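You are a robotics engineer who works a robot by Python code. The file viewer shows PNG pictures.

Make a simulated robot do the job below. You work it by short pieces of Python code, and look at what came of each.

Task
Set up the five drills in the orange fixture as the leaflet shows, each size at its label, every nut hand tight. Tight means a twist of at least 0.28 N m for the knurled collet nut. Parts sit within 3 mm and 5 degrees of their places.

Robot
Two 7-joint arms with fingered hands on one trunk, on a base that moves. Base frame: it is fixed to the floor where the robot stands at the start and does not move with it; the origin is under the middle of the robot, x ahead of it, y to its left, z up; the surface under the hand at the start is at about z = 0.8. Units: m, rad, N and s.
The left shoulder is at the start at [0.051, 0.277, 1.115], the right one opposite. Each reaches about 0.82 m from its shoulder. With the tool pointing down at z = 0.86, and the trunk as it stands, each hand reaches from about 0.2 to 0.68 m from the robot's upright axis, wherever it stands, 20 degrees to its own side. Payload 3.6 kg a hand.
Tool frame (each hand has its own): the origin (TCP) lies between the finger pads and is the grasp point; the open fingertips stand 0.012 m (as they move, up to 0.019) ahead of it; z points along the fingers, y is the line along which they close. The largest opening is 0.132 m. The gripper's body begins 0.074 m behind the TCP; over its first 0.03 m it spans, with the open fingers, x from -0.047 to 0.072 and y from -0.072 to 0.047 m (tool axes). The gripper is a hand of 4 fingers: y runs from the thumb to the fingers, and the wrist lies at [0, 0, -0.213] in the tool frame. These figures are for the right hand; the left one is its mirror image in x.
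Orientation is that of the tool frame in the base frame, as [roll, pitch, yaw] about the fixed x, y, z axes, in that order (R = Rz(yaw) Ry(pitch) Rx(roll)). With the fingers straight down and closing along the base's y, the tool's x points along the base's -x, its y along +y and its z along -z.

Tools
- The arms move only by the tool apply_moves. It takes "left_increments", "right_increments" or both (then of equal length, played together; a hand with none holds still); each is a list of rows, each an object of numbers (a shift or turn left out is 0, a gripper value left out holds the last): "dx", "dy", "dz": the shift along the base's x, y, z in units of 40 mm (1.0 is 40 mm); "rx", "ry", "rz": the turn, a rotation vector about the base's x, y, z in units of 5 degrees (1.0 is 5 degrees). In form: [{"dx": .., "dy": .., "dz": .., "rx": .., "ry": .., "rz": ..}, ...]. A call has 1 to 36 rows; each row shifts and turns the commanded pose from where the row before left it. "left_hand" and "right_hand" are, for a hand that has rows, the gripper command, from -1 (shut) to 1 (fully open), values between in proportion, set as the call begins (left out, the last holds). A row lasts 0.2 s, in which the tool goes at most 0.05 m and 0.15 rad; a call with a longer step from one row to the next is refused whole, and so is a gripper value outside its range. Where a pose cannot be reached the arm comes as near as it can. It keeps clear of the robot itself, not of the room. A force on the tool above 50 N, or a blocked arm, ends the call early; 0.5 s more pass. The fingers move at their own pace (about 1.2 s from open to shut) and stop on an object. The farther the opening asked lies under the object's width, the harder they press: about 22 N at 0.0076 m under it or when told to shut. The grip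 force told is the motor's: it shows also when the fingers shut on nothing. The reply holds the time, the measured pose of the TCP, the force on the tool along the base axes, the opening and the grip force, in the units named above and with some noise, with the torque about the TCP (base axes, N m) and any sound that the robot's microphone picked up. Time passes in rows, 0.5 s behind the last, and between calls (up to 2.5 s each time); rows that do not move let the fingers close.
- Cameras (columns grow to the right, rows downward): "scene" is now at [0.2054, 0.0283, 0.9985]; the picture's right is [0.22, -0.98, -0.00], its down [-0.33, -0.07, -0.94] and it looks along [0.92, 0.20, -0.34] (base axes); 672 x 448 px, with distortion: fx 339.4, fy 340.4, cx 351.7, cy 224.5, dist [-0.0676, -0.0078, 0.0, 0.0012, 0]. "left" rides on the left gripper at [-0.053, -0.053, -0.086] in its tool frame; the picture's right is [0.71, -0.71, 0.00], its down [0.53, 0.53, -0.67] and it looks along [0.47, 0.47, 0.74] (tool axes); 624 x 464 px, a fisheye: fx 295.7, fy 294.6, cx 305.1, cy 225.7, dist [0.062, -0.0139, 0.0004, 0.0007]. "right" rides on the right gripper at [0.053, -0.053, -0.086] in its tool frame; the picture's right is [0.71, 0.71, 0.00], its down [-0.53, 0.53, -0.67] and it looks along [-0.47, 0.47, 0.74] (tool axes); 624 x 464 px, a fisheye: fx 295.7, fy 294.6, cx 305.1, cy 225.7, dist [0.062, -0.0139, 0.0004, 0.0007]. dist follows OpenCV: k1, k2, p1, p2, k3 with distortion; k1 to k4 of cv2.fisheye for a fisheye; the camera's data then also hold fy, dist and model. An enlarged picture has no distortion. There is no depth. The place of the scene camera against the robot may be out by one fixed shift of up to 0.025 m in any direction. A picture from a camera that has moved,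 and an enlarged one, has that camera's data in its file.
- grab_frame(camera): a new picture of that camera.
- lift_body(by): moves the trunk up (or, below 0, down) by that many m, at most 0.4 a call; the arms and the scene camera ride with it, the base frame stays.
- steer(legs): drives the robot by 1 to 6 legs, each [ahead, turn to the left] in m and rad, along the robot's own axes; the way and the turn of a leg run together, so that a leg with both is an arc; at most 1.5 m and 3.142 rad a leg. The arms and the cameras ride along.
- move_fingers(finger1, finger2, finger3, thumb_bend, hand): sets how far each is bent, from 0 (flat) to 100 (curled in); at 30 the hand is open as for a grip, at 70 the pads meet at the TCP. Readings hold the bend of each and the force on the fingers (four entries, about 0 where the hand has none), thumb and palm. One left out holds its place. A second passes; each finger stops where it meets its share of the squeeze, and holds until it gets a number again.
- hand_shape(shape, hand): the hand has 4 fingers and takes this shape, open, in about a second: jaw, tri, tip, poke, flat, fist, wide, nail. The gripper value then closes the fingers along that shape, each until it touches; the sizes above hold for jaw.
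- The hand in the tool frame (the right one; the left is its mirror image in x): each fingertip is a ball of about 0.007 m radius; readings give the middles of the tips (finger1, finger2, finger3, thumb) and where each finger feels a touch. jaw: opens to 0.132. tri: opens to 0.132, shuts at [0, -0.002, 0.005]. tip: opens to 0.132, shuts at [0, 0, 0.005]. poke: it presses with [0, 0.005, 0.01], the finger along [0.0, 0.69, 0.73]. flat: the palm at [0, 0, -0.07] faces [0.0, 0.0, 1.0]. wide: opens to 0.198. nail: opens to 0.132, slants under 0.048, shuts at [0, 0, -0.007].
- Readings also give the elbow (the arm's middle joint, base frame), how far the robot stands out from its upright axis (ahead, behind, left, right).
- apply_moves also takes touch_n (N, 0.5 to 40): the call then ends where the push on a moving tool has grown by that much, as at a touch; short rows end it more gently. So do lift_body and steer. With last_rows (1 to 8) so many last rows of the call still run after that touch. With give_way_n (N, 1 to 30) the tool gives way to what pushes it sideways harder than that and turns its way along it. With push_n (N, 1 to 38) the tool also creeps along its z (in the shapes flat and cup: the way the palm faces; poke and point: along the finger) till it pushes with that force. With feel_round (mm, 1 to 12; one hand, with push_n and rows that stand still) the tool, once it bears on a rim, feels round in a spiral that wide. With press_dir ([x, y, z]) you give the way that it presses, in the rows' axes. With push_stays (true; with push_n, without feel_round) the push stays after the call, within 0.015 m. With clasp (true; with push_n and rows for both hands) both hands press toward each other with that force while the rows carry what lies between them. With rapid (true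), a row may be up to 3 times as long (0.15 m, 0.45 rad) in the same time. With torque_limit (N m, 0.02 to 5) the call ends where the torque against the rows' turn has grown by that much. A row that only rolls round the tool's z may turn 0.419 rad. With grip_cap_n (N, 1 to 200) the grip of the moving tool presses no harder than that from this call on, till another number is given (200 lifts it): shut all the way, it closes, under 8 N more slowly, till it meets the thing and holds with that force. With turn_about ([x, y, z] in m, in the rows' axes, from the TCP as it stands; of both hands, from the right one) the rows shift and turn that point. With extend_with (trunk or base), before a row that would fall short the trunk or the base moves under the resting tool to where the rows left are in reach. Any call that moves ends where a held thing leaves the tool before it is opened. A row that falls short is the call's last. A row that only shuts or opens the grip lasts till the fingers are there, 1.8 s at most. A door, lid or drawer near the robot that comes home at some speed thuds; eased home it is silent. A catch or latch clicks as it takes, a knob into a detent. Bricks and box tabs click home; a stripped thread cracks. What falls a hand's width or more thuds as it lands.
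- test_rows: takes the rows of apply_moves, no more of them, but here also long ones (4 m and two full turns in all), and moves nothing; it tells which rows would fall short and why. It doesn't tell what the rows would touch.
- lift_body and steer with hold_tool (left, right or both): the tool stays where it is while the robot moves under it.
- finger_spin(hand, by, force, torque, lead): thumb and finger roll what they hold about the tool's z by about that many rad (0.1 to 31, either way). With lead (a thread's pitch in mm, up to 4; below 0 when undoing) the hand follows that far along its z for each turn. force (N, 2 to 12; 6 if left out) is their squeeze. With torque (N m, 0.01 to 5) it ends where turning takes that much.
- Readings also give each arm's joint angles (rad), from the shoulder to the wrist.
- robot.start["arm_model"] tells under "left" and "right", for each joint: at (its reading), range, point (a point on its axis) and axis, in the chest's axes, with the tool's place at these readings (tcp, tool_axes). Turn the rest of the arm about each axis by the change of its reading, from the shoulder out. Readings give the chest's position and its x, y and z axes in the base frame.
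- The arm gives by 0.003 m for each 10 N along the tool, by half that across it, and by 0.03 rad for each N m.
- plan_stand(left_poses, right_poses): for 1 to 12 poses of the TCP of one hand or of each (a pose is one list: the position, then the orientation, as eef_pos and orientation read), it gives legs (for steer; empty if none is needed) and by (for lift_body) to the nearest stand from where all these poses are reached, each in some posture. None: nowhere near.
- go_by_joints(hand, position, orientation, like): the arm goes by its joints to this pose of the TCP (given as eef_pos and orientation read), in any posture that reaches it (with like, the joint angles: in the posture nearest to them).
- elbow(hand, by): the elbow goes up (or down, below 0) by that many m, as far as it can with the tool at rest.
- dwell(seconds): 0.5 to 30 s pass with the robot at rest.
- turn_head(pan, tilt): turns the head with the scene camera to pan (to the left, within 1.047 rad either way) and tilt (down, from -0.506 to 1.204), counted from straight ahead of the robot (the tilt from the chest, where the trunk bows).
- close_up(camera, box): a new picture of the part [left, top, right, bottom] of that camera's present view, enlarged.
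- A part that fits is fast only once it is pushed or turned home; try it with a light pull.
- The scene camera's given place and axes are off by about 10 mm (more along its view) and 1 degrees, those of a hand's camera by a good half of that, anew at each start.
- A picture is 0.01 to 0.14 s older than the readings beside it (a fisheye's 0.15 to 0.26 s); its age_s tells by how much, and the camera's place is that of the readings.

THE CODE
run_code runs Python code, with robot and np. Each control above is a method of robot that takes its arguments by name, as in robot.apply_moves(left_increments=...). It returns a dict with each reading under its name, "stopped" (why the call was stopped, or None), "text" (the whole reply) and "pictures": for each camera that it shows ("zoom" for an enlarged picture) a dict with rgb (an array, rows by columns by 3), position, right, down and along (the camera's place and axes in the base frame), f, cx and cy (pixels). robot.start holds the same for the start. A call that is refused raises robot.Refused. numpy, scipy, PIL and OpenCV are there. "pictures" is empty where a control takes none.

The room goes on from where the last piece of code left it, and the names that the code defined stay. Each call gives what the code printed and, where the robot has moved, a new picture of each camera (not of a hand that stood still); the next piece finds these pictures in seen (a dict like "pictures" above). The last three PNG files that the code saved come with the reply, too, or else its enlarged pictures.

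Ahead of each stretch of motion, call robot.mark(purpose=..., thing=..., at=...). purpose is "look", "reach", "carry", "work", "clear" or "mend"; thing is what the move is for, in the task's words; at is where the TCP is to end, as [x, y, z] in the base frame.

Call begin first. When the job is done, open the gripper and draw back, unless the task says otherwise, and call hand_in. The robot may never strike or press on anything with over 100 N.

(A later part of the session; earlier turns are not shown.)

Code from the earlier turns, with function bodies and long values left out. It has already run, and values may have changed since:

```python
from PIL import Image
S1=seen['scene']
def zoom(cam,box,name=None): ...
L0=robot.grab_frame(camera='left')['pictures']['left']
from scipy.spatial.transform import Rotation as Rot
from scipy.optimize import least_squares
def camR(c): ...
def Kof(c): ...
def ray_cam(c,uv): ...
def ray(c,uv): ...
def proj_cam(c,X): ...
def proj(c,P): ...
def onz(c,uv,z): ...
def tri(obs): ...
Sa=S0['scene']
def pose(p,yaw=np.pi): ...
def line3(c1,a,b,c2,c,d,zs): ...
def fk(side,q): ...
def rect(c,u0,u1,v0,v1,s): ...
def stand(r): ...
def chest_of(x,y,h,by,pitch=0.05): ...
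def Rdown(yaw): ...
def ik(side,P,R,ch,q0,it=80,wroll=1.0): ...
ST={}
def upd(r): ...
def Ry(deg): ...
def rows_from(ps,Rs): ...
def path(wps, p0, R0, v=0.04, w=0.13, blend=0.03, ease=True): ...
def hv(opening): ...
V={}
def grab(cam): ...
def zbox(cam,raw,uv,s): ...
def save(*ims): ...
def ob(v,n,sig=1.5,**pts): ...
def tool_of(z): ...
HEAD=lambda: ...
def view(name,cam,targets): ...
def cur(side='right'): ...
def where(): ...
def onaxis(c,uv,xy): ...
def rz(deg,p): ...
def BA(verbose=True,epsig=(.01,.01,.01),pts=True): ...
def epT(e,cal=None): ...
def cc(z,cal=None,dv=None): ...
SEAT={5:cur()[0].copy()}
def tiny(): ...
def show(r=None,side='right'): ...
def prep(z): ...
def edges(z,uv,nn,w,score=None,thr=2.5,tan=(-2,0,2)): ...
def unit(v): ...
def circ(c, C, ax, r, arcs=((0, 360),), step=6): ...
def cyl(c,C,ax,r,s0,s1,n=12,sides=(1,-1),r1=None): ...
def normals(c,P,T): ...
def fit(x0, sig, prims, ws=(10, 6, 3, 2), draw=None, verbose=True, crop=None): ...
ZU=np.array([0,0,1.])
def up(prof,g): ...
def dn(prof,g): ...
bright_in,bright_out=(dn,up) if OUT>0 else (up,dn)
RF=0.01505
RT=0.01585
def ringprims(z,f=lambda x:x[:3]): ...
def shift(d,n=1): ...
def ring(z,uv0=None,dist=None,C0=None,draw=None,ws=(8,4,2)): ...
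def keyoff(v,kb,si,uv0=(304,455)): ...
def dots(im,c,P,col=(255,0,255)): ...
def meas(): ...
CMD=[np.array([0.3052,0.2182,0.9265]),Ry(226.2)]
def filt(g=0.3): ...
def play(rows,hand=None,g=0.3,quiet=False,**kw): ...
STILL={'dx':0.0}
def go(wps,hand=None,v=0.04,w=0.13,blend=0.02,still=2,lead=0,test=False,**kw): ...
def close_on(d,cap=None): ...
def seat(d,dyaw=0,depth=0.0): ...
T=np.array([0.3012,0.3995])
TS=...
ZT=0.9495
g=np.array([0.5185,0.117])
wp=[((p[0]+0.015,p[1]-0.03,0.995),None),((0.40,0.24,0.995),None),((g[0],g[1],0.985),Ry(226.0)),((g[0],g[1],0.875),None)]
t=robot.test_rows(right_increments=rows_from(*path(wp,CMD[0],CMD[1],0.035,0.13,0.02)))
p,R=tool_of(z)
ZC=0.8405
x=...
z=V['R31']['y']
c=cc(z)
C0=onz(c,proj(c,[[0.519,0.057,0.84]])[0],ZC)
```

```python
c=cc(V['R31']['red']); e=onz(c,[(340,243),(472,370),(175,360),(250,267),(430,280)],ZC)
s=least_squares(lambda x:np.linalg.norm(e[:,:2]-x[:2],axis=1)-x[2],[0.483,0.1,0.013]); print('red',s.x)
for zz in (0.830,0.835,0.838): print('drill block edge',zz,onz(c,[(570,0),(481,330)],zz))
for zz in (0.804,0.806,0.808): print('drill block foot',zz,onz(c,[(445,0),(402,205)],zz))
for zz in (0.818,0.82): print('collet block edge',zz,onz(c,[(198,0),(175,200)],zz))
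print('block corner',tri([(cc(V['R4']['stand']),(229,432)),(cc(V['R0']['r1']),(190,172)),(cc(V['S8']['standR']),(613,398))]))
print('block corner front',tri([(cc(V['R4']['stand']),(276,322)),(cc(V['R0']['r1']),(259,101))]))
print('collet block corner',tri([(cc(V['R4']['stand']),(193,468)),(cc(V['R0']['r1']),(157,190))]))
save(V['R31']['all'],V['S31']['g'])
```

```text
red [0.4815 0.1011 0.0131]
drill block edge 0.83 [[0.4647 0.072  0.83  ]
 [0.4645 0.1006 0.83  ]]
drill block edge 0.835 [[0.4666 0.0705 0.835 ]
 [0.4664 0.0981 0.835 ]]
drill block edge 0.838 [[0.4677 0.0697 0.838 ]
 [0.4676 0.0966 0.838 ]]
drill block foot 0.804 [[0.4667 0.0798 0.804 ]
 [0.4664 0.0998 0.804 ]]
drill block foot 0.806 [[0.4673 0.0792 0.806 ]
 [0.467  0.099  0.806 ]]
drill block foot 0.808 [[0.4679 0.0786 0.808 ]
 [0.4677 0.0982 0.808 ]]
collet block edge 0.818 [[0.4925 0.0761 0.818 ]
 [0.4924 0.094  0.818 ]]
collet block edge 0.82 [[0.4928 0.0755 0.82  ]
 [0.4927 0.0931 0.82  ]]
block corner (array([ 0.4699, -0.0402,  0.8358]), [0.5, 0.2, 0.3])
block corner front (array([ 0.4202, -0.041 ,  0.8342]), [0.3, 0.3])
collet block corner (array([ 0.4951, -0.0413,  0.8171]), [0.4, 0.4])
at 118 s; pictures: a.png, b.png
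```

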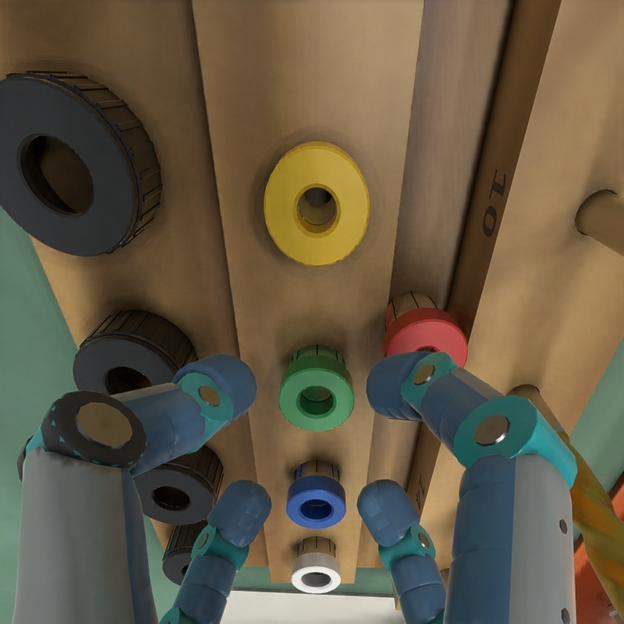

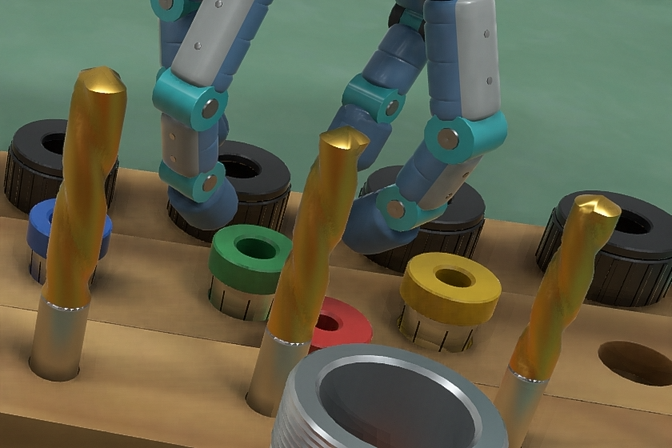

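```python
RC_A,RC_B,HC=0.01324,0.01369,0.0098
BORE={'green':0.012,'white':0.016,'yellow':0.010,'red':0.008,'blue':0.014}
def colprims(z,name,f=lambda x:x[:3],ax=lambda x:ZU,held=False,outer=True):
    rc=BORE[name]/2+0.0013
    P=[(z,lambda x,c:circ(c,f(x),ax(x),rc,arcs=((-40,41),(80,281)),step=5))]
    if outer: P+=[(z,lambda x,c:circ(c,f(x),ax(x),RC_A,arcs=((-24,25),(156,205)) if held else ((-60,61),(135,226)),step=4))]
    if outer and not held: P+=[(z,lambda x,c:cyl(c,f(x),ax(x),RC_B,-0.001,-0.007,n=8))]
    return P
def score(prims,x):
    sc=0
    for pr in prims:
        c=cc(pr[0]); uv,nn=normals(c,*pr[1](x,c)); e,ok=edges(pr[0],uv,nn,2,pr[2] if len(pr)>2 else None); sc+=(ok&(np.linalg.norm(e-uv,axis=1)<0.8)).sum()
    return sc
def multi(prims,C0,sig=[.01]*3,offs=None,ws=(10,6,3,2),draw=None):
    z=prims[0][0]; c=cc(z); C0=np.array(C0,float); k=np.linalg.norm(C0[:3]-c['position'])/z['f']; best=None
    for a,b in offs or ((0,0),(0,-14),(0,14),(14,0),(-14,0),(0,-28),(0,28)):
        x0=C0.copy(); x0[:3]+=k*(a*c['right']+b*c['down']); x=fit(x0,sig,prims,ws=ws,verbose=False); sc=score(prims,x)
        if best is None or sc>best[0]: best=(sc,x)
    return fit(best[1],sig,prims,ws=(2,),draw=draw)
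t=CMD[0]+[-0.0009,0.0019,-0.033]
r=go([((t[0],t[1],CMD[0][2]-0.008),Ry(251)),(t,None)],hand=hv(0.043),v=0.012,blend=0.004,touch_n=6)
view('R32','right',{'c':((300,215),130)})
view('S32','scene',{'g':((0.515,0.115,0.845),75)})
z=V['R32']['c']; p,R=tool_of(z); x=multi(colprims(z,'green'),p+[0,0,-0.0005],draw='a'); print('rel',(x-p)*1000,'tool',R.T@(x-p)*1000)
Image.fromarray(V['S32']['g']['rgb']).save('b.png')
```

```text
t 120.5 | pos [0.5172, 0.1184, 0.8416] F [0.5, -0.6, 0.3] T [-0.01, 0.01, 0.01] open 0.0421 grip 0.0 ff [0.0, 0.1, 0.1, 0.1, 0.0, 0.0]
   q [0.777, 1.443, -1.225, 1.932, 1.363, -1.107, -1.208] elb [0.4956, -0.1364, 1.1875] base [-0.0446, 0.1006, 0.891] chest z 1.2036
   cmd [517.65 118.68 842.16] yaw 250.99 lean [-0.07 -0.01] | meas [517.5 118.3 842.9] [-0.23 -0.03]
   fit: n 128 of 128 med 0.18 inl 0.89
rel [ 0.4178  0.4741 -1.4403] tool [-0.5866 -0.2474  1.4382]
at 121 s; pictures: scene, right, a.png, b.png
```

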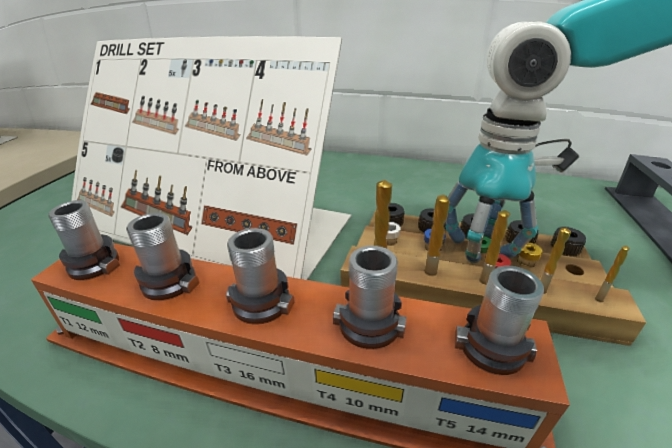

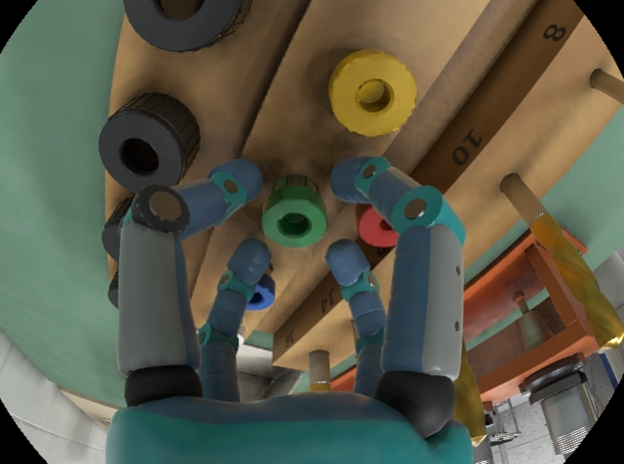

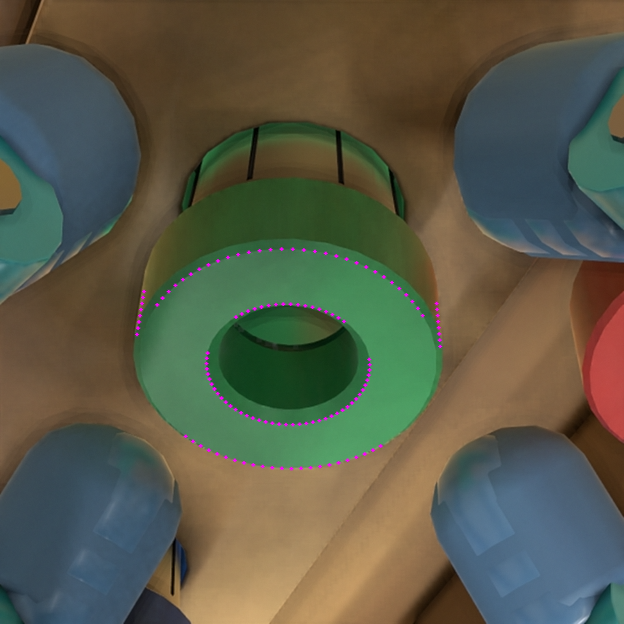

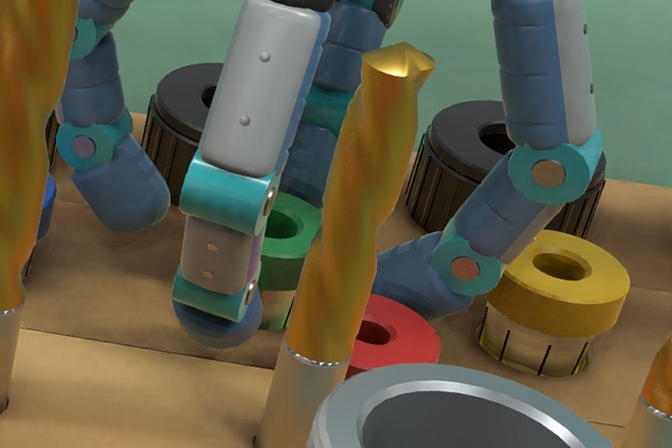

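```python
close_on([0.0004,0.0002,-0.001],cap=14)
view('R33','right',{'c':((300,215),130)})
z=V['R33']['c']; p,R=tool_of(z); x=multi(colprims(z,'green',held=True),p+[0,0,-0.0005],draw='a'); print('rel',(x-p)*1000,'tool',R.T@(x-p)*1000)
```

```text
t 122.0 | pos [0.5187, 0.1199, 0.8409] F [0.8, -1.0, 0.5] T [-0.03, -0.04, 0.0] open 0.0208 grip 10.6 ff [12.2, 12.3, 11.7, 0.0, 14.3, 0.0]
   q [0.775, 1.442, -1.227, 1.925, 1.363, -1.105, -1.211] elb [0.499, -0.1361, 1.1902] base [-0.0446, 0.1006, 0.891] chest z 1.2036
   cmd [518.2  119.03 841.25] yaw 250.95 lean [-0.09 -0.03] | meas [518.6 119.4 841.5] [-0.15 -0.07]
   tips [[0.0175, 0.0001, 0.006], [0.0001, 0.0179, 0.0048], [-0.0175, -0.0005, 0.0046], [-0.0006, -0.0171, 0.0047]]
   fit: n 84 of 84 med 0.43 inl 0.87
rel [-1.913   2.1524 -1.3358] tool [-1.4127  2.509   1.3364]
at 122 s; pictures: scene, right, a.png
```

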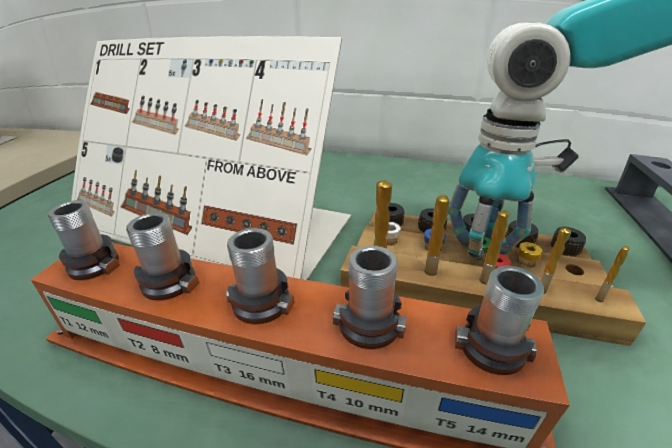

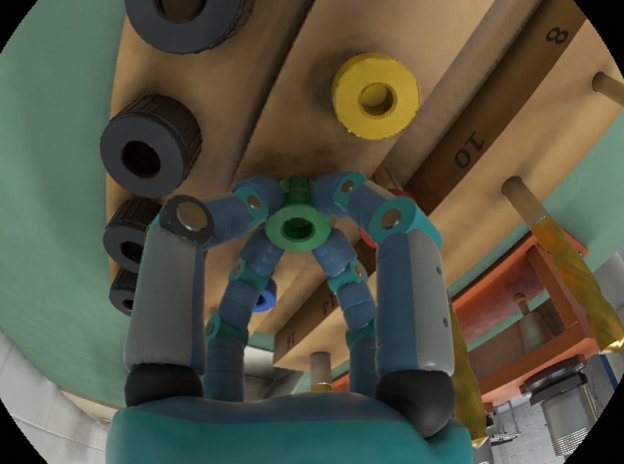

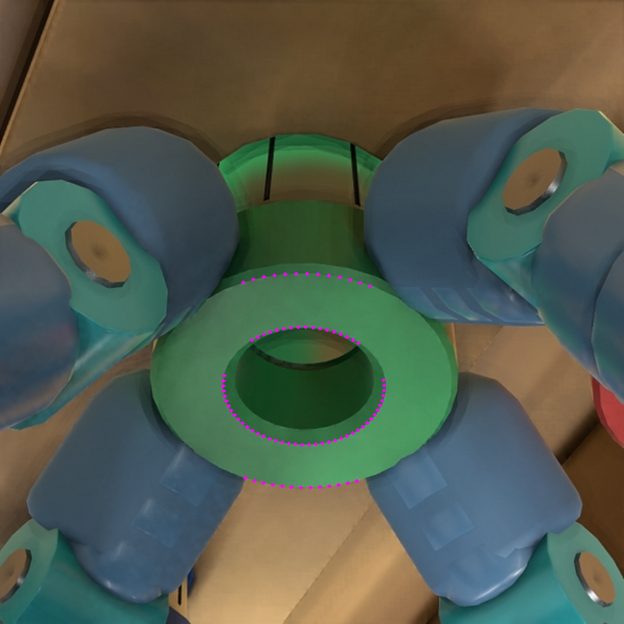

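```python
p=CMD[0].copy(); T=TS[1]+[0.0008,-0.001]
robot.mark(purpose='carry',thing='green collet to T1',at=[T[0],T[1],0.961])
r=go([((p[0],p[1],1.01),None),((0.37,0.28,1.02),None),((T[0],T[1],1.015),None),((T[0],T[1],0.991),None)],v=0.035,blend=0.015)
view('R34','right',{'c':((300,185),150)})
view('S34','scene',{'c':((*T,0.96),75)})
save(V['R34']['c'],V['S34']['c'])
```

```text
t 126.7 | pos [0.3024, 0.4888, 0.9913] F [0.0, 0.7, -0.2] T [0.02, 0.0, 0.02] open 0.0213 grip 14.1 ff [12.8, 12.3, 12.7, 0.0, 13.6, 0.0]
   q [1.52, 0.361, -1.241, 1.168, 1.517, -1.571, -0.822] elb [0.3906, 0.2114, 1.2038] base [-0.0446, 0.1006, 0.891] chest z 1.1995
   cmd [300.2  488.58 991.26] yaw 250.94 lean [-0.05  0.08] | meas [302.1 488.1 991.9] [0.05 0.35]
at 127 s; pictures: scene, right, a.png, b.png
```

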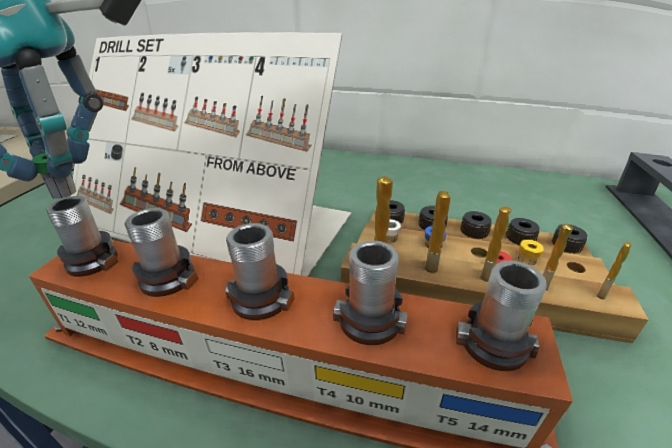

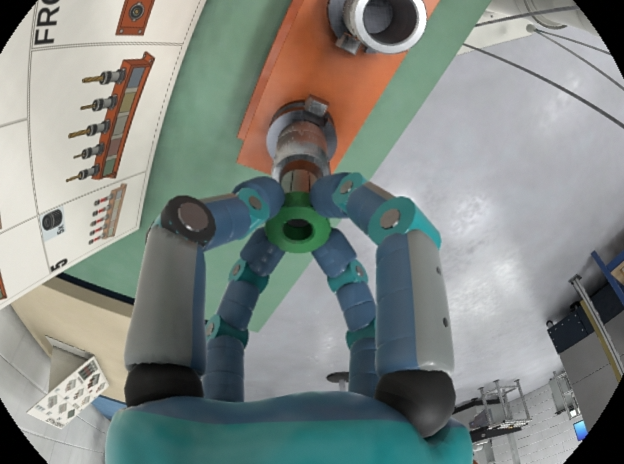

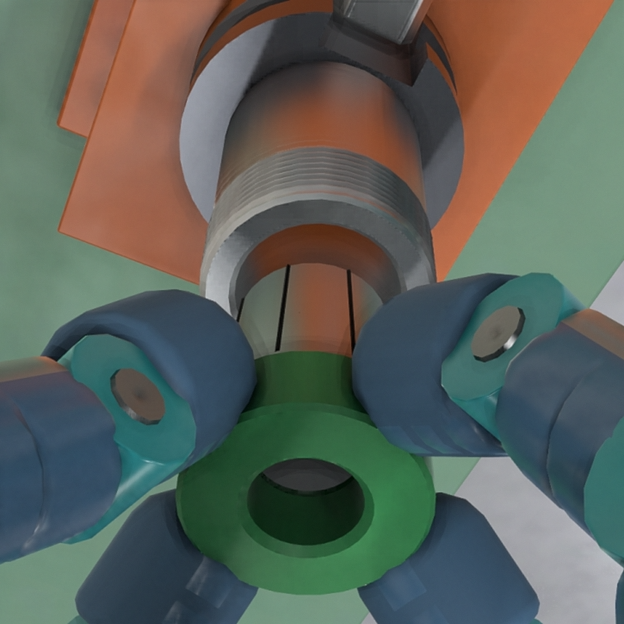

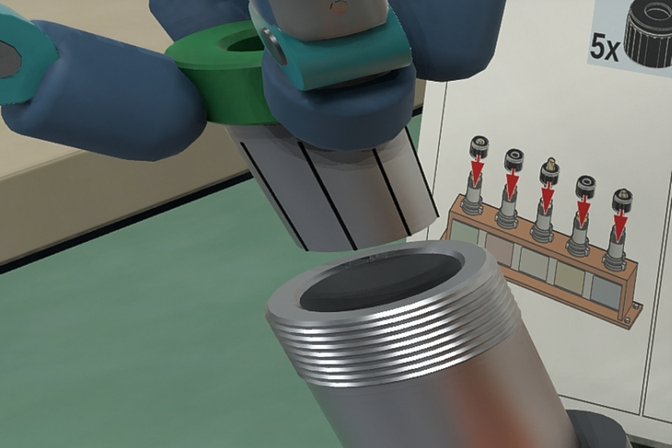

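```python
def scam(i0):
    def f(x,c):
        c=dict(c); R=Rot.from_rotvec(x[i0+3:i0+6]).as_matrix(); c['position']=c['position']+x[i0:i0+3]
        c['right'],c['down'],c['along']=(R@camR(c)).T; return c
    return f
def axv(t): return unit([t[0],t[1],1.0])
def scene_init(zs,A,uv):
    # camera shift that puts the point A on pixel uv
    c=cc(zs); P=c['position']+ray(c,uv)[0]*np.linalg.norm(A-c['position']); return A-P
zh,zs=V['R34']['c'],V['S34']['c']; p,R=tool_of(zh); ch=cc(zh)
A0=onz(ch,(318,305),ZT); B0=multi(colprims(zh,'green',held=True),p+[-0.001,0.001,-0.001])
print(A0,B0)
RN=0.015
def holder_h(z,f): return [(z,lambda x,c:circ(c,f(x),ZU,RF/1.26,arcs=((-60,61),),step=4),bright_out),(z,lambda x,c:cyl(c,f(x),ZU,RT,-0.0015,-0.011,n=12))]
def holder_s(z,f,cf,far=((100,130),(230,260))): return [(z,lambda x,c:circ(c,f(x),ZU,RF/1.26,arcs=((-60,61),),step=5),None,cf),(z,lambda x,c:cyl(c,f(x),ZU,RT-0.0002,-0.0015,-0.011,n=10),None,cf),(z,lambda x,c:cyl(c,f(x),ZU,RN,-0.015,-0.025,n=10),None,cf)]
fA=lambda x:x[0:3]; fB=lambda x:x[3:6]; fax=lambda x:axv(x[6:8]); cf=scam(11)
def colfit_prims(zh,zs,name):
    P=holder_h(zh,fA)+colprims(zh,name,fB,fax,held=True)+[(zh,lambda x,c:circ(c,fB(x)-fax(x)*x[10],fax(x),x[9],arcs=((-45,46),),step=4)),(zh,lambda x,c:circ(c,fB(x)-fax(x)*HC,fax(x),RC_B,arcs=((-18,19),),step=4))]
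    P+=holder_s(zs,fA,cf)+[(zs,lambda x,c:cyl(c,fB(x),fax(x),x[8],-0.020,-x[10]+0.001,n=14,r1=x[9]),None,cf),(zs,lambda x,c:circ(c,fB(x)-fax(x)*x[10],fax(x),x[9],arcs=((-70,71),),step=5),None,cf)]
    return P
x0=np.r_[A0,B0,0,0,0.0107,0.0105,0.034,scene_init(zs,A0,(378,276)),0,0,0]
sig=np.r_[[.005]*6,[.03]*2,[.001]*2,.004,[.005]*3,[.003]*3]
x=fit(x0,sig,colfit_prims(zh,zs,'green'),ws=(20,12,8,4,2),draw='ab')
def rep(x,L): 
    bot=x[3:6]-axv(x[6:8])*L; print('A',x[:3]*1000,'top',x[3:6]*1000,'tilt deg',np.degrees(x[6:8]),'need at bottom',(x[:3]-bot)*1000,'need at top',(x[:2]-x[3:5])*1000,'\n  rest',x[8:]*1000); return x[:3]-bot
d=rep(x,x[10])
```

```text
fit: n 71 of 84 med 0.3 inl 0.83
[0.2986 0.4904 0.9495] [0.3002 0.4885 0.9921]
   fit: n 269 of 294 med 0.28 inl 0.77
A [298.4197 490.1929 949.0397] top [300.0876 488.7542 991.7263] tilt deg [-0.1159 -0.4799] need at bottom [-1.7396  1.142  -7.2479] need at top [-1.6679  1.4388] 
  rest [ 9.4424  8.8047 35.4401  0.5286  3.4653 -5.2244 -0.4241 -6.9702 -0.0089]
at 127 s; pictures: a.png, b.png
```

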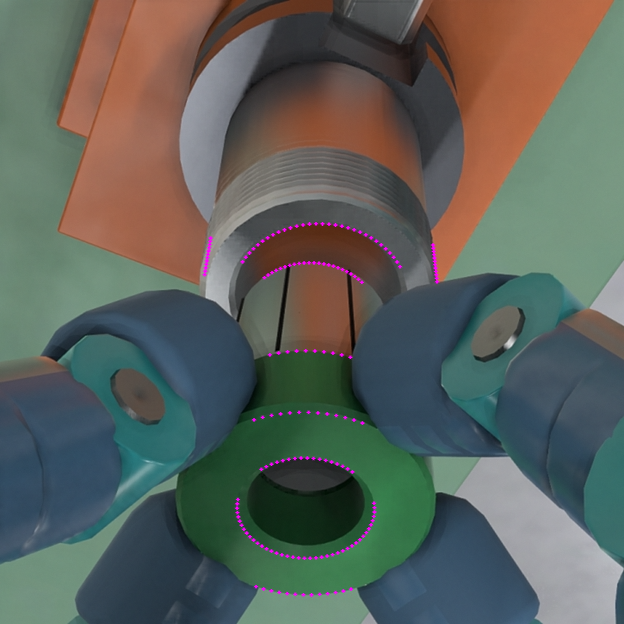

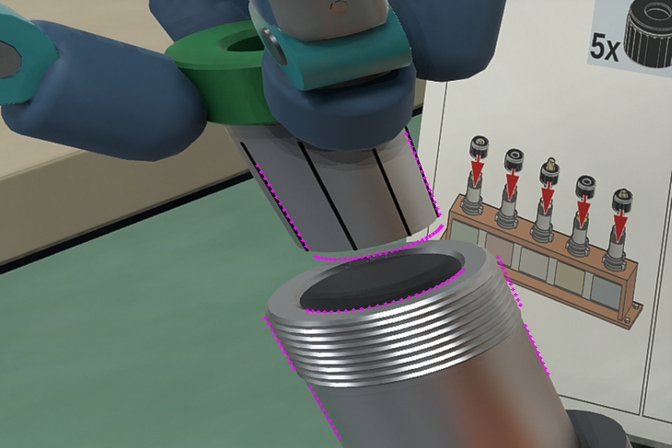

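```python
def lower(d,dz,v=0.005,touch=4,lat=0.004):
    p=CMD[0].copy(); t=p+[d[0],d[1],0]
    return go([((t[0],t[1],p[2]-lat),None),((t[0],t[1],p[2]+dz),None)],v=v,blend=0.002,touch_n=touch,still=1)
r=lower([-0.0017,0.0013],-0.035)
view('R35','right',{'c':((300,195),150)})
view('S35','scene',{'c':((*T,0.955),75)})
save(V['R35']['c'],V['S35']['c'])
```

```text
t 129.0 | pos [0.2988, 0.4913, 0.9591] F [1.7, -1.6, 0.9] T [0.01, -0.01, 0.03] open 0.0214 grip 14.3 ff [14.7, 12.2, 13.1, 0.1, 15.1, 0.0]
   q [1.475, 0.326, -1.264, 1.138, 1.477, -1.527, -0.829] elb [0.3851, 0.2149, 1.1887] base [-0.0446, 0.1006, 0.891] chest z 1.1995
   >> ["stopped in row 9 (right hand): the force on the tool changed by as much as was asked; the commanded pose now lies on the row's line, as far along as the tool got"]
   cmd [298.66 490.2  959.6 ] yaw 250.93 lean [-0.    0.16] | meas [299.  490.9 959.6] [0.1  0.35]
at 129 s; pictures: scene, right, a.png, b.png
```

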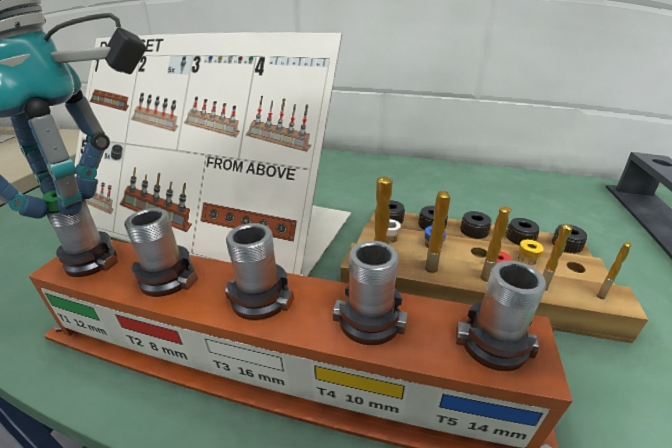

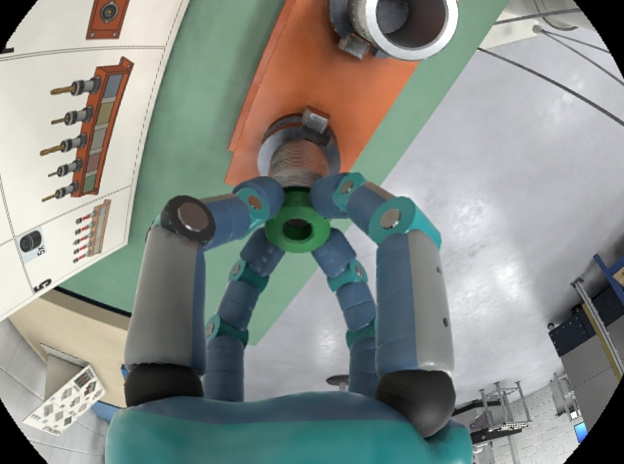

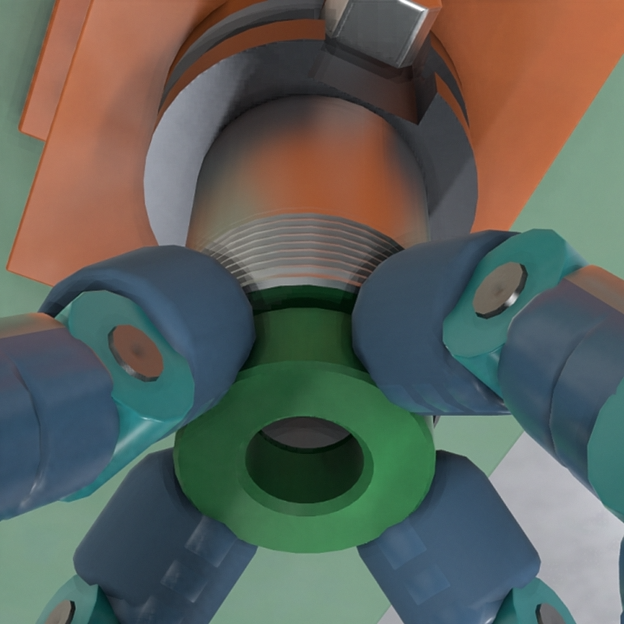

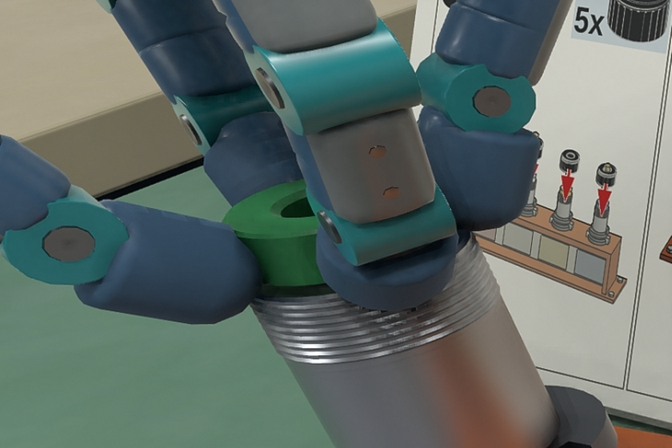

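```python
TR=tri([(cc(Sa),(154,43)),(cc(S1),(471,45)),(cc(L0),(19,73)),(cc(V['S35']['raw']),(341,33))]); print('leaflet top right',TR)
print('bottom right',tri([(cc(L0),(281,101)),(cc(V['R20']['raw']),(187,124))]))
assert TR[0][1]>0.305
def release(thing,opening,rise=0.03):
    p=CMD[0].copy(); robot.mark(purpose='clear',thing=thing,at=[p[0],p[1],p[2]+rise])
    return go([((p[0],p[1],p[2]+rise),None)],hand=hv(opening),lead=2,v=0.025,blend=0.006,still=0,quiet=True)
release('green collet',0.046); p=CMD[0].copy()
g=np.array([0.517,0.2385])
robot.mark(purpose='reach',thing='white collet',at=[g[0],g[1],0.841])
r=go([((p[0]+0.012,p[1]-0.035,1.005),None),((0.385,0.26,1.0),Ry(232)),((g[0],g[1],0.985),Ry(226)),((g[0],g[1],0.8425),None)],v=0.035)
view('R36','right',{'c':((300,215),130)})
view('S36','scene',{'T1':((*TS[1],0.955),75)})
z=V['R36']['c']; p,R=tool_of(z); x=multi(colprims(z,'white'),p+[0,0,-0.001],draw='a'); REL=x-p; print('rel',REL*1000,'tool',R.T@REL*1000)
Image.fromarray(V['S36']['T1']['rgb']).save('b.png')
```

```text
leaflet top right (array([0.5603, 0.3221, 1.0647]), [2.3, 0.7, 2.5, 4.2])
bottom right (array([0.4069, 0.3285, 0.8031]), [1.2, 1.2])
t 135.1 | pos [0.5166, 0.2389, 0.8411] F [0.9, -0.4, 0.9] T [0.0, -0.01, 0.01] open 0.0463 grip 0.0 ff [0.0, 0.1, 0.0, 0.1, 0.0, 0.1]
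   q [0.976, 1.122, -1.25, 1.662, 1.37, -1.253, -0.723] elb [0.5069, -0.0358, 1.1493] base [-0.0446, 0.1006, 0.891] chest z 1.1992
   cmd [517.   238.35 842.44] yaw 225.95 lean [0.07 0.02] | meas [517.  238.  842.3] [0.24 0.07]
   fit: n 123 of 128 med 0.23 inl 0.87
rel [ 0.7465  1.3912 -0.2779] tool [-1.5165  0.436   0.2827]
at 135 s; pictures: scene, right, a.png, b.png
```

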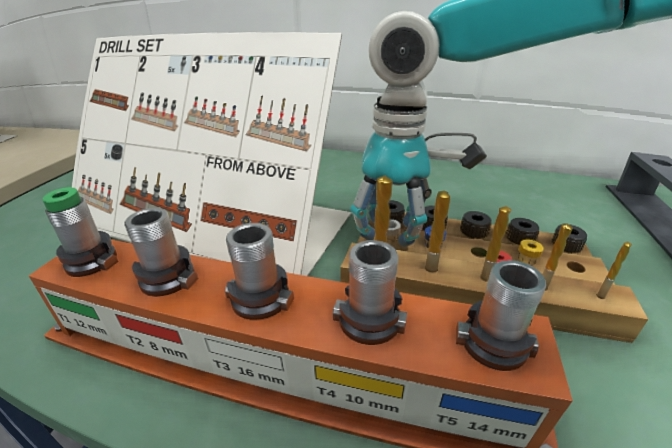

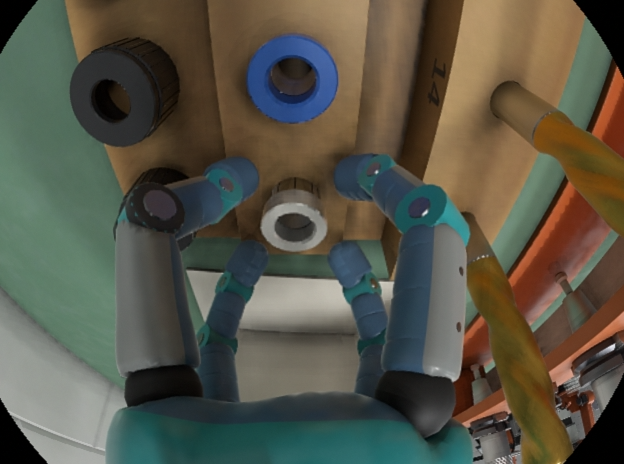

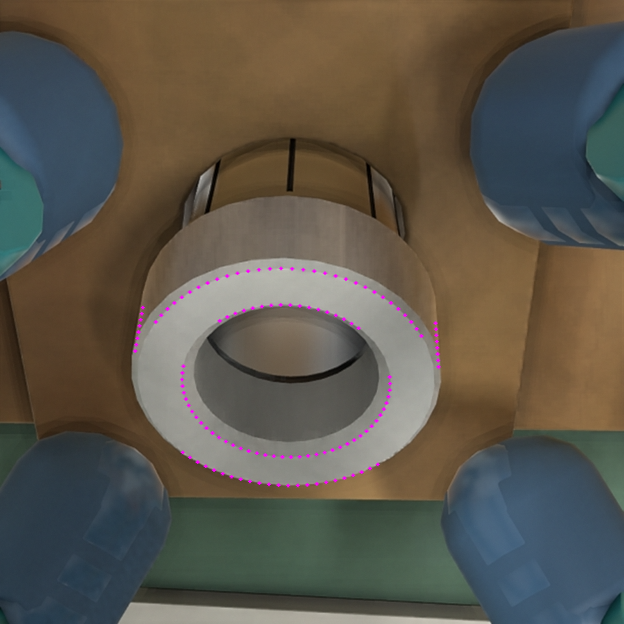

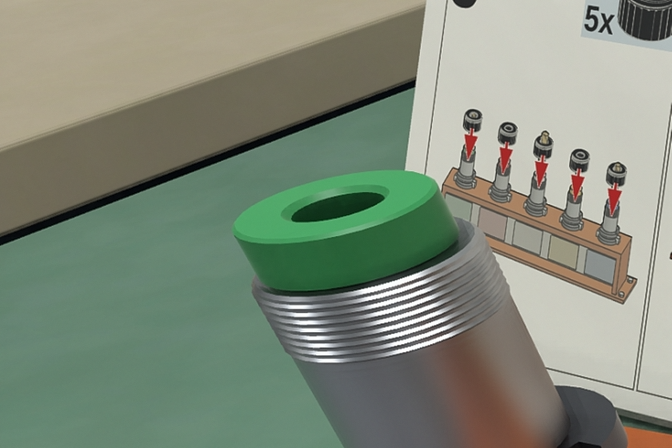

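```python
REF=np.array([-0.0007,0.001])
def centre(z,x,ztool=None):
    p,R=tool_of(z); t=R.T@(x-p); d=R@np.array([t[0]-REF[0],t[1]-REF[1],0 if ztool is None else t[2]-ztool]); print('corr',d*1000); return d
close_on(centre(z,x,0.0006))
assert ST['right_grip_force']>8 and ST['right_opening']>0.018
p=CMD[0].copy(); T=TS[3]+[0,-0.0008]
robot.mark(purpose='carry',thing='white collet to T3',at=[T[0],T[1],0.96])
r=go([((p[0],p[1],1.012),None),((0.40,0.25,1.018),None),((T[0],T[1],1.015),None),((T[0],T[1],0.990),None)],v=0.035,blend=0.012)
def colcheck(v,name,T):
    view('R'+v,'right',{'c':((300,185),150)}); view('S'+v,'scene',{'c':((*T,0.96),95)})
    zh=V['R'+v]['c']; p,R=tool_of(zh); B=multi(colprims(zh,name,held=True),p+R@[*REF,0.0005])
    A=multi(holder_h(zh,fA),[*T,ZT],sig=[.01,.01,.0006])
    P=holder_h(zh,fA)+colprims(zh,name,fB,fax,held=True)+[(zh,lambda x,c:circ(c,fB(x)-fax(x)*0.0354,fax(x),0.0088,arcs=((-45,46),),step=4)),(zh,lambda x,c:circ(c,fB(x)-fax(x)*HC,fax(x),RC_B,arcs=((-18,19),),step=4))]
    x=fit(np.r_[A,B,0,0],[.005,.005,.0006,.005,.005,.005,.03,.03],P,ws=(12,8,4,2),draw='a'); print('in tool',R.T@(x[3:6]-p)*1000)
    Image.fromarray(V['S'+v]['c']['rgb']).save('b.png'); return rep(x,0.0354),x
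d,x=colcheck('37','white',T)
```

```text
corr [0.9725 0.1912 0.3211]
t 136.8 | pos [0.518, 0.2395, 0.8405] F [0.2, 0.8, -0.6] T [-0.01, 0.0, 0.03] open 0.022 grip 14.3 ff [12.5, 12.3, 12.5, 0.0, 12.8, 0.0]
   q [0.976, 1.121, -1.25, 1.656, 1.37, -1.253, -0.726] elb [0.5069, -0.0358, 1.1493] base [-0.0446, 0.1006, 0.891] chest z 1.1992
   cmd [517.98 238.73 842.19] yaw 225.93 lean [0.13 0.03] | meas [518.  239.2 840.9] [0.28 0.04]
   tips [[0.0177, 0.0002, 0.0046], [-0.0001, 0.0183, 0.0047], [-0.0168, 0.0, 0.0045], [0.0, -0.0177, 0.0044]]
t 140.3 | pos [0.3035, 0.3089, 0.9884] F [0.2, -0.4, 0.4] T [0.01, 0.0, 0.02] open 0.0216 grip 13.8 ff [12.5, 12.7, 12.6, 0.1, 12.9, 0.1]
   q [1.342, 0.836, -1.196, 2.054, 1.52, -1.588, -0.002] elb [0.486, 0.0865, 1.2007] base [-0.0446, 0.1006, 0.891] chest z 1.1992
   cmd [303.29 309.15 989.88] yaw 225.91 lean [0.18 0.03] | meas [303.  309.5 989.6] [0.28 0.04]
   fit: n 83 of 84 med 0.23 inl 0.89
   fit: n 52 of 55 med 0.41 inl 0.79
   fit: n 168 of 172 med 0.3 inl 0.82
in tool [-1.1716  2.0419 -0.2953]
A [302.7346 309.8196 952.8476] top [301.926  312.3462 990.1211] tilt deg [0.1246 0.6931] need at bottom [ 0.8856 -2.0984 -1.8762] need at top [ 0.8087 -2.5266] 
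  rest []
at 140 s; pictures: scene, right, a.png, b.png
```

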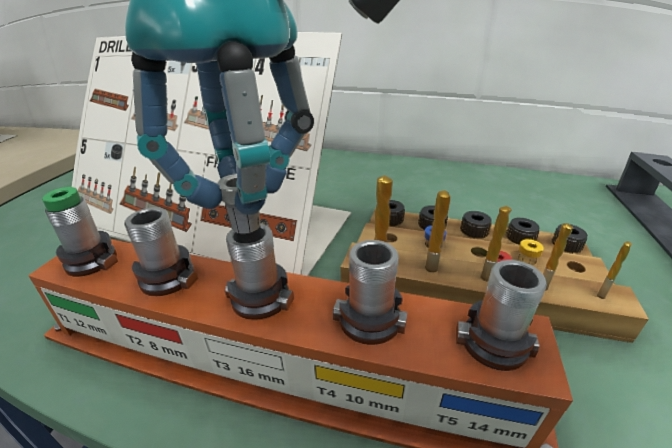

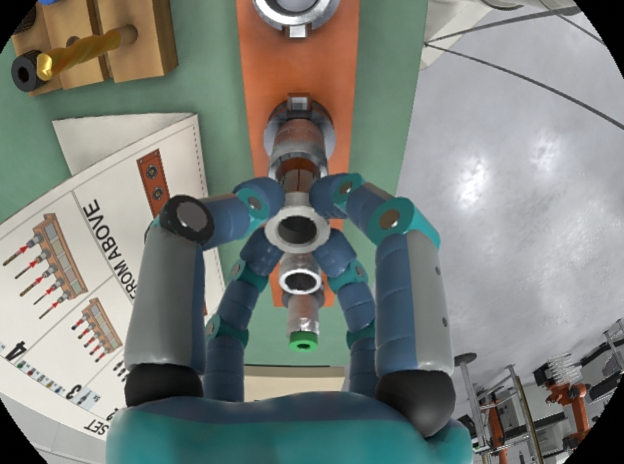

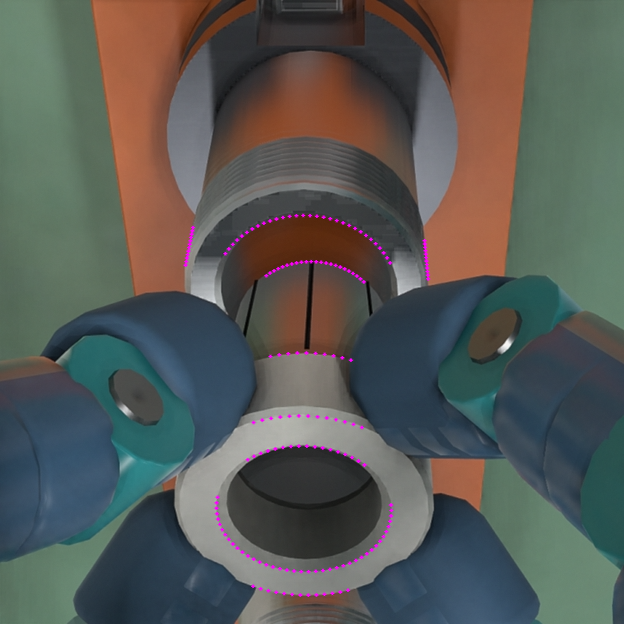

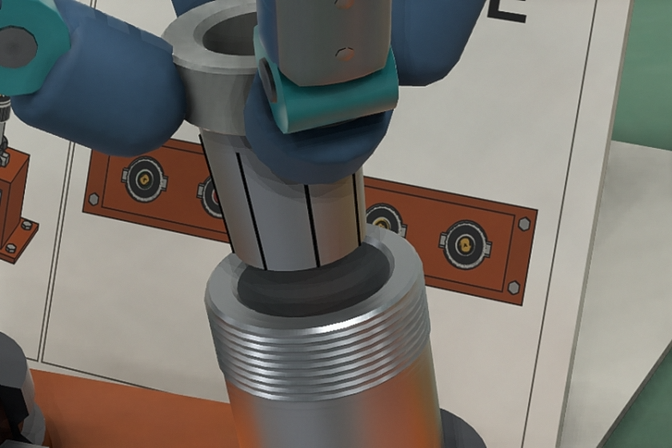

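```python
r=lower([0.0009,-0.0016],-0.034)
view('S38','scene',{'c':((*T,0.955),95)})
assert CMD[0][2]<0.9625
release('white collet',0.044); p=CMD[0].copy()
g=np.array([0.519,0.0592])
robot.mark(purpose='reach',thing='yellow collet',at=[g[0],g[1],0.841])
wp=[((p[0]+0.025,p[1]-0.025,0.995),None),((g[0],g[1],0.975),Ry(238)),((g[0],g[1],0.8425),None)]
r=go(wp,v=0.035)
view('R39','right',{'c':((300,215),130),'red':((0.482,0.101,0.835),104)})
view('S39','scene',{'T3':((*TS[3],0.955),95)})
z=V['R39']['c']; p,R=tool_of(z); x=multi(colprims(z,'yellow'),p+[0,0,-0.001],draw='a'); d=centre(z,x,0.0006)
Image.fromarray(V['S39']['T3']['rgb']).save('b.png')
```

```text
t 142.5 | pos [0.3043, 0.3091, 0.9598] F [0.2, 0.8, 0.8] T [0.0, 0.01, 0.01] open 0.022 grip 13.8 ff [12.4, 14.3, 13.1, 0.1, 13.1, 0.1]
   q [1.292, 0.824, -1.234, 2.049, 1.45, -1.552, -0.007] elb [0.4861, 0.0855, 1.1814] base [-0.0446, 0.1006, 0.891] chest z 1.1992
   >> ["stopped in row 9 (right hand): the force on the tool changed by as much as was asked; the commanded pose now lies on the row's line, as far along as the tool got"]
   cmd [304.   307.66 960.1 ] yaw 225.9 lean [0.19 0.06] | meas [303.6 307.9 960.1] [0.2  0.11]
t 148.0 | pos [0.5188, 0.061, 0.8408] F [-0.7, 0.0, -0.3] T [0.03, 0.0, -0.02] open 0.0439 grip 0.1 ff [0.1, 0.0, 0.1, 0.0, 0.0, 0.1]
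   q [0.726, 1.62, -1.293, 2.026, 1.379, -0.969, -1.038] elb [0.4824, -0.1746, 1.2198] base [-0.0446, 0.1006, 0.891] chest z 1.1996
   cmd [518.88  59.47 842.14] yaw 237.98 lean [0.03 0.09] | meas [518.6  60.1 841.3] [0.1  0.29]
   fit: n 128 of 128 med 0.2 inl 0.83
corr [ 0.3432 -0.7216 -0.235 ]
at 148 s; pictures: scene, right, a.png, b.png
```

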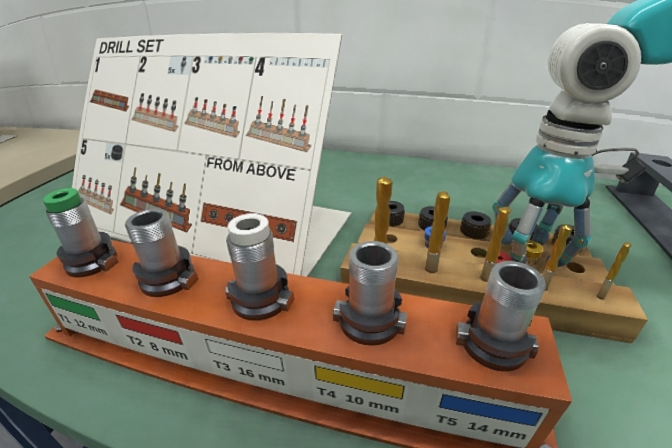

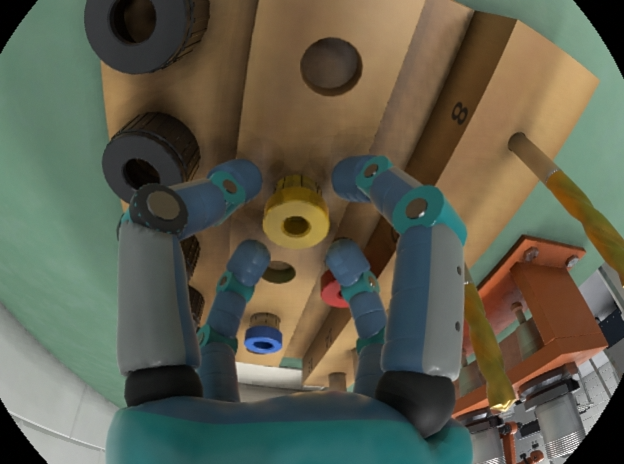

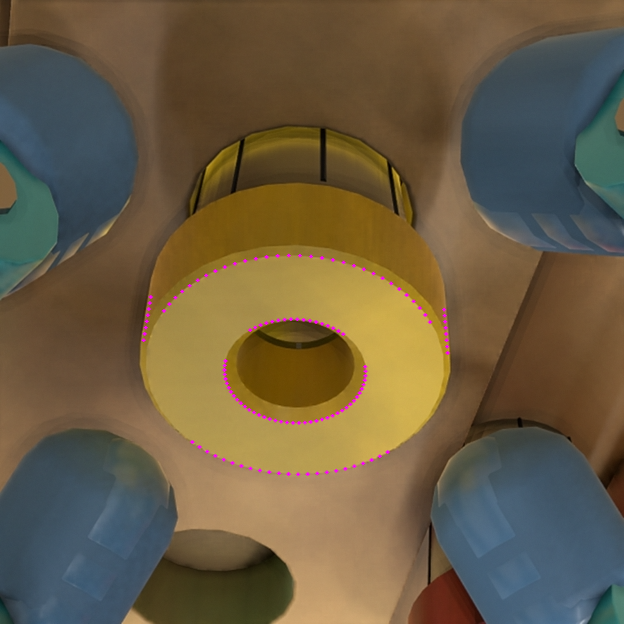

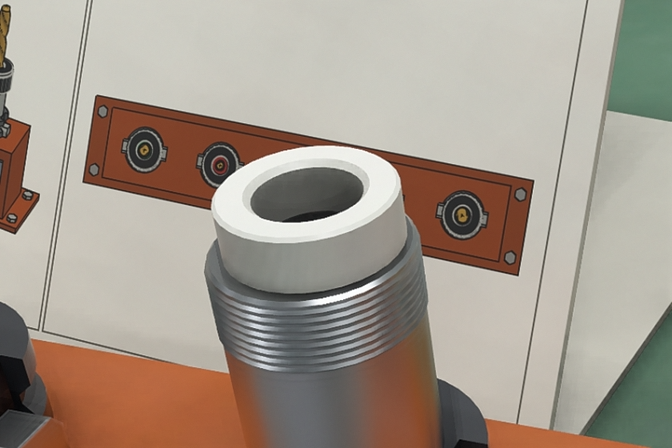

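```python
close_on(d)
assert ST['right_grip_force']>8 and ST['right_opening']>0.018
p=CMD[0].copy(); T=TS[4]+[0.0005,-0.0015]
robot.mark(purpose='carry',thing='yellow collet to T4',at=[T[0],T[1],0.96])
r=go([((p[0],p[1],1.0),None),((0.40,0.19,1.012),Ry(232)),((T[0],T[1],1.012),Ry(226)),((T[0],T[1],0.991),None)],v=0.035,blend=0.012)
d,x=colcheck('40','yellow',T)
```

```text
t 149.7 | pos [0.52, 0.0599, 0.8403] F [0.4, -1.4, 0.2] T [-0.03, 0.0, 0.01] open 0.022 grip 9.1 ff [9.4, 8.4, 8.4, 0.1, 10.3, 0.1]
   q [0.724, 1.62, -1.293, 2.025, 1.379, -0.967, -1.038] elb [0.4824, -0.1746, 1.2198] base [-0.0446, 0.1006, 0.891] chest z 1.1996
   cmd [519.32  58.76 841.69] yaw 237.95 lean [0.05 0.13] | meas [519.5  58.8 841.2] [0.08 0.22]
   tips [[0.0166, 0.0005, 0.0056], [-0.0004, 0.0183, 0.0046], [-0.0176, -0.0001, 0.0049], [-0.0001, -0.0172, 0.0051]]
t 153.1 | pos [0.306, 0.221, 0.9894] F [-0.6, -0.4, -0.6] T [0.03, 0.01, 0.01] open 0.0227 grip 13.5 ff [12.2, 12.5, 11.6, 0.0, 13.7, 0.0]
   q [1.264, 1.077, -1.154, 2.382, 1.543, -1.559, 0.077] elb [0.5077, 0.0135, 1.2064] base [-0.0446, 0.1006, 0.891] chest z 1.1964
   cmd [306.33 219.12 990.74] yaw 226.08 lean [-0.02  0.12] | meas [306.4 220.8 990.1] [-0.06  0.42]
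   fit: n 83 of 84 med 0.14 inl 0.93
   fit: n 55 of 55 med 0.27 inl 0.78
   fit: n 171 of 172 med 0.25 inl 0.85
in tool [-1.2482  1.6372 -0.6529]
A [306.0497 219.8872 951.9953] top [306.4993 222.6085 990.5434] tilt deg [0.1176 0.0914] need at bottom [-0.3769 -2.6649 -3.1483] need at top [-0.4496 -2.7213] 
  rest []
at 153 s; pictures: scene, right, a.png, b.png
```

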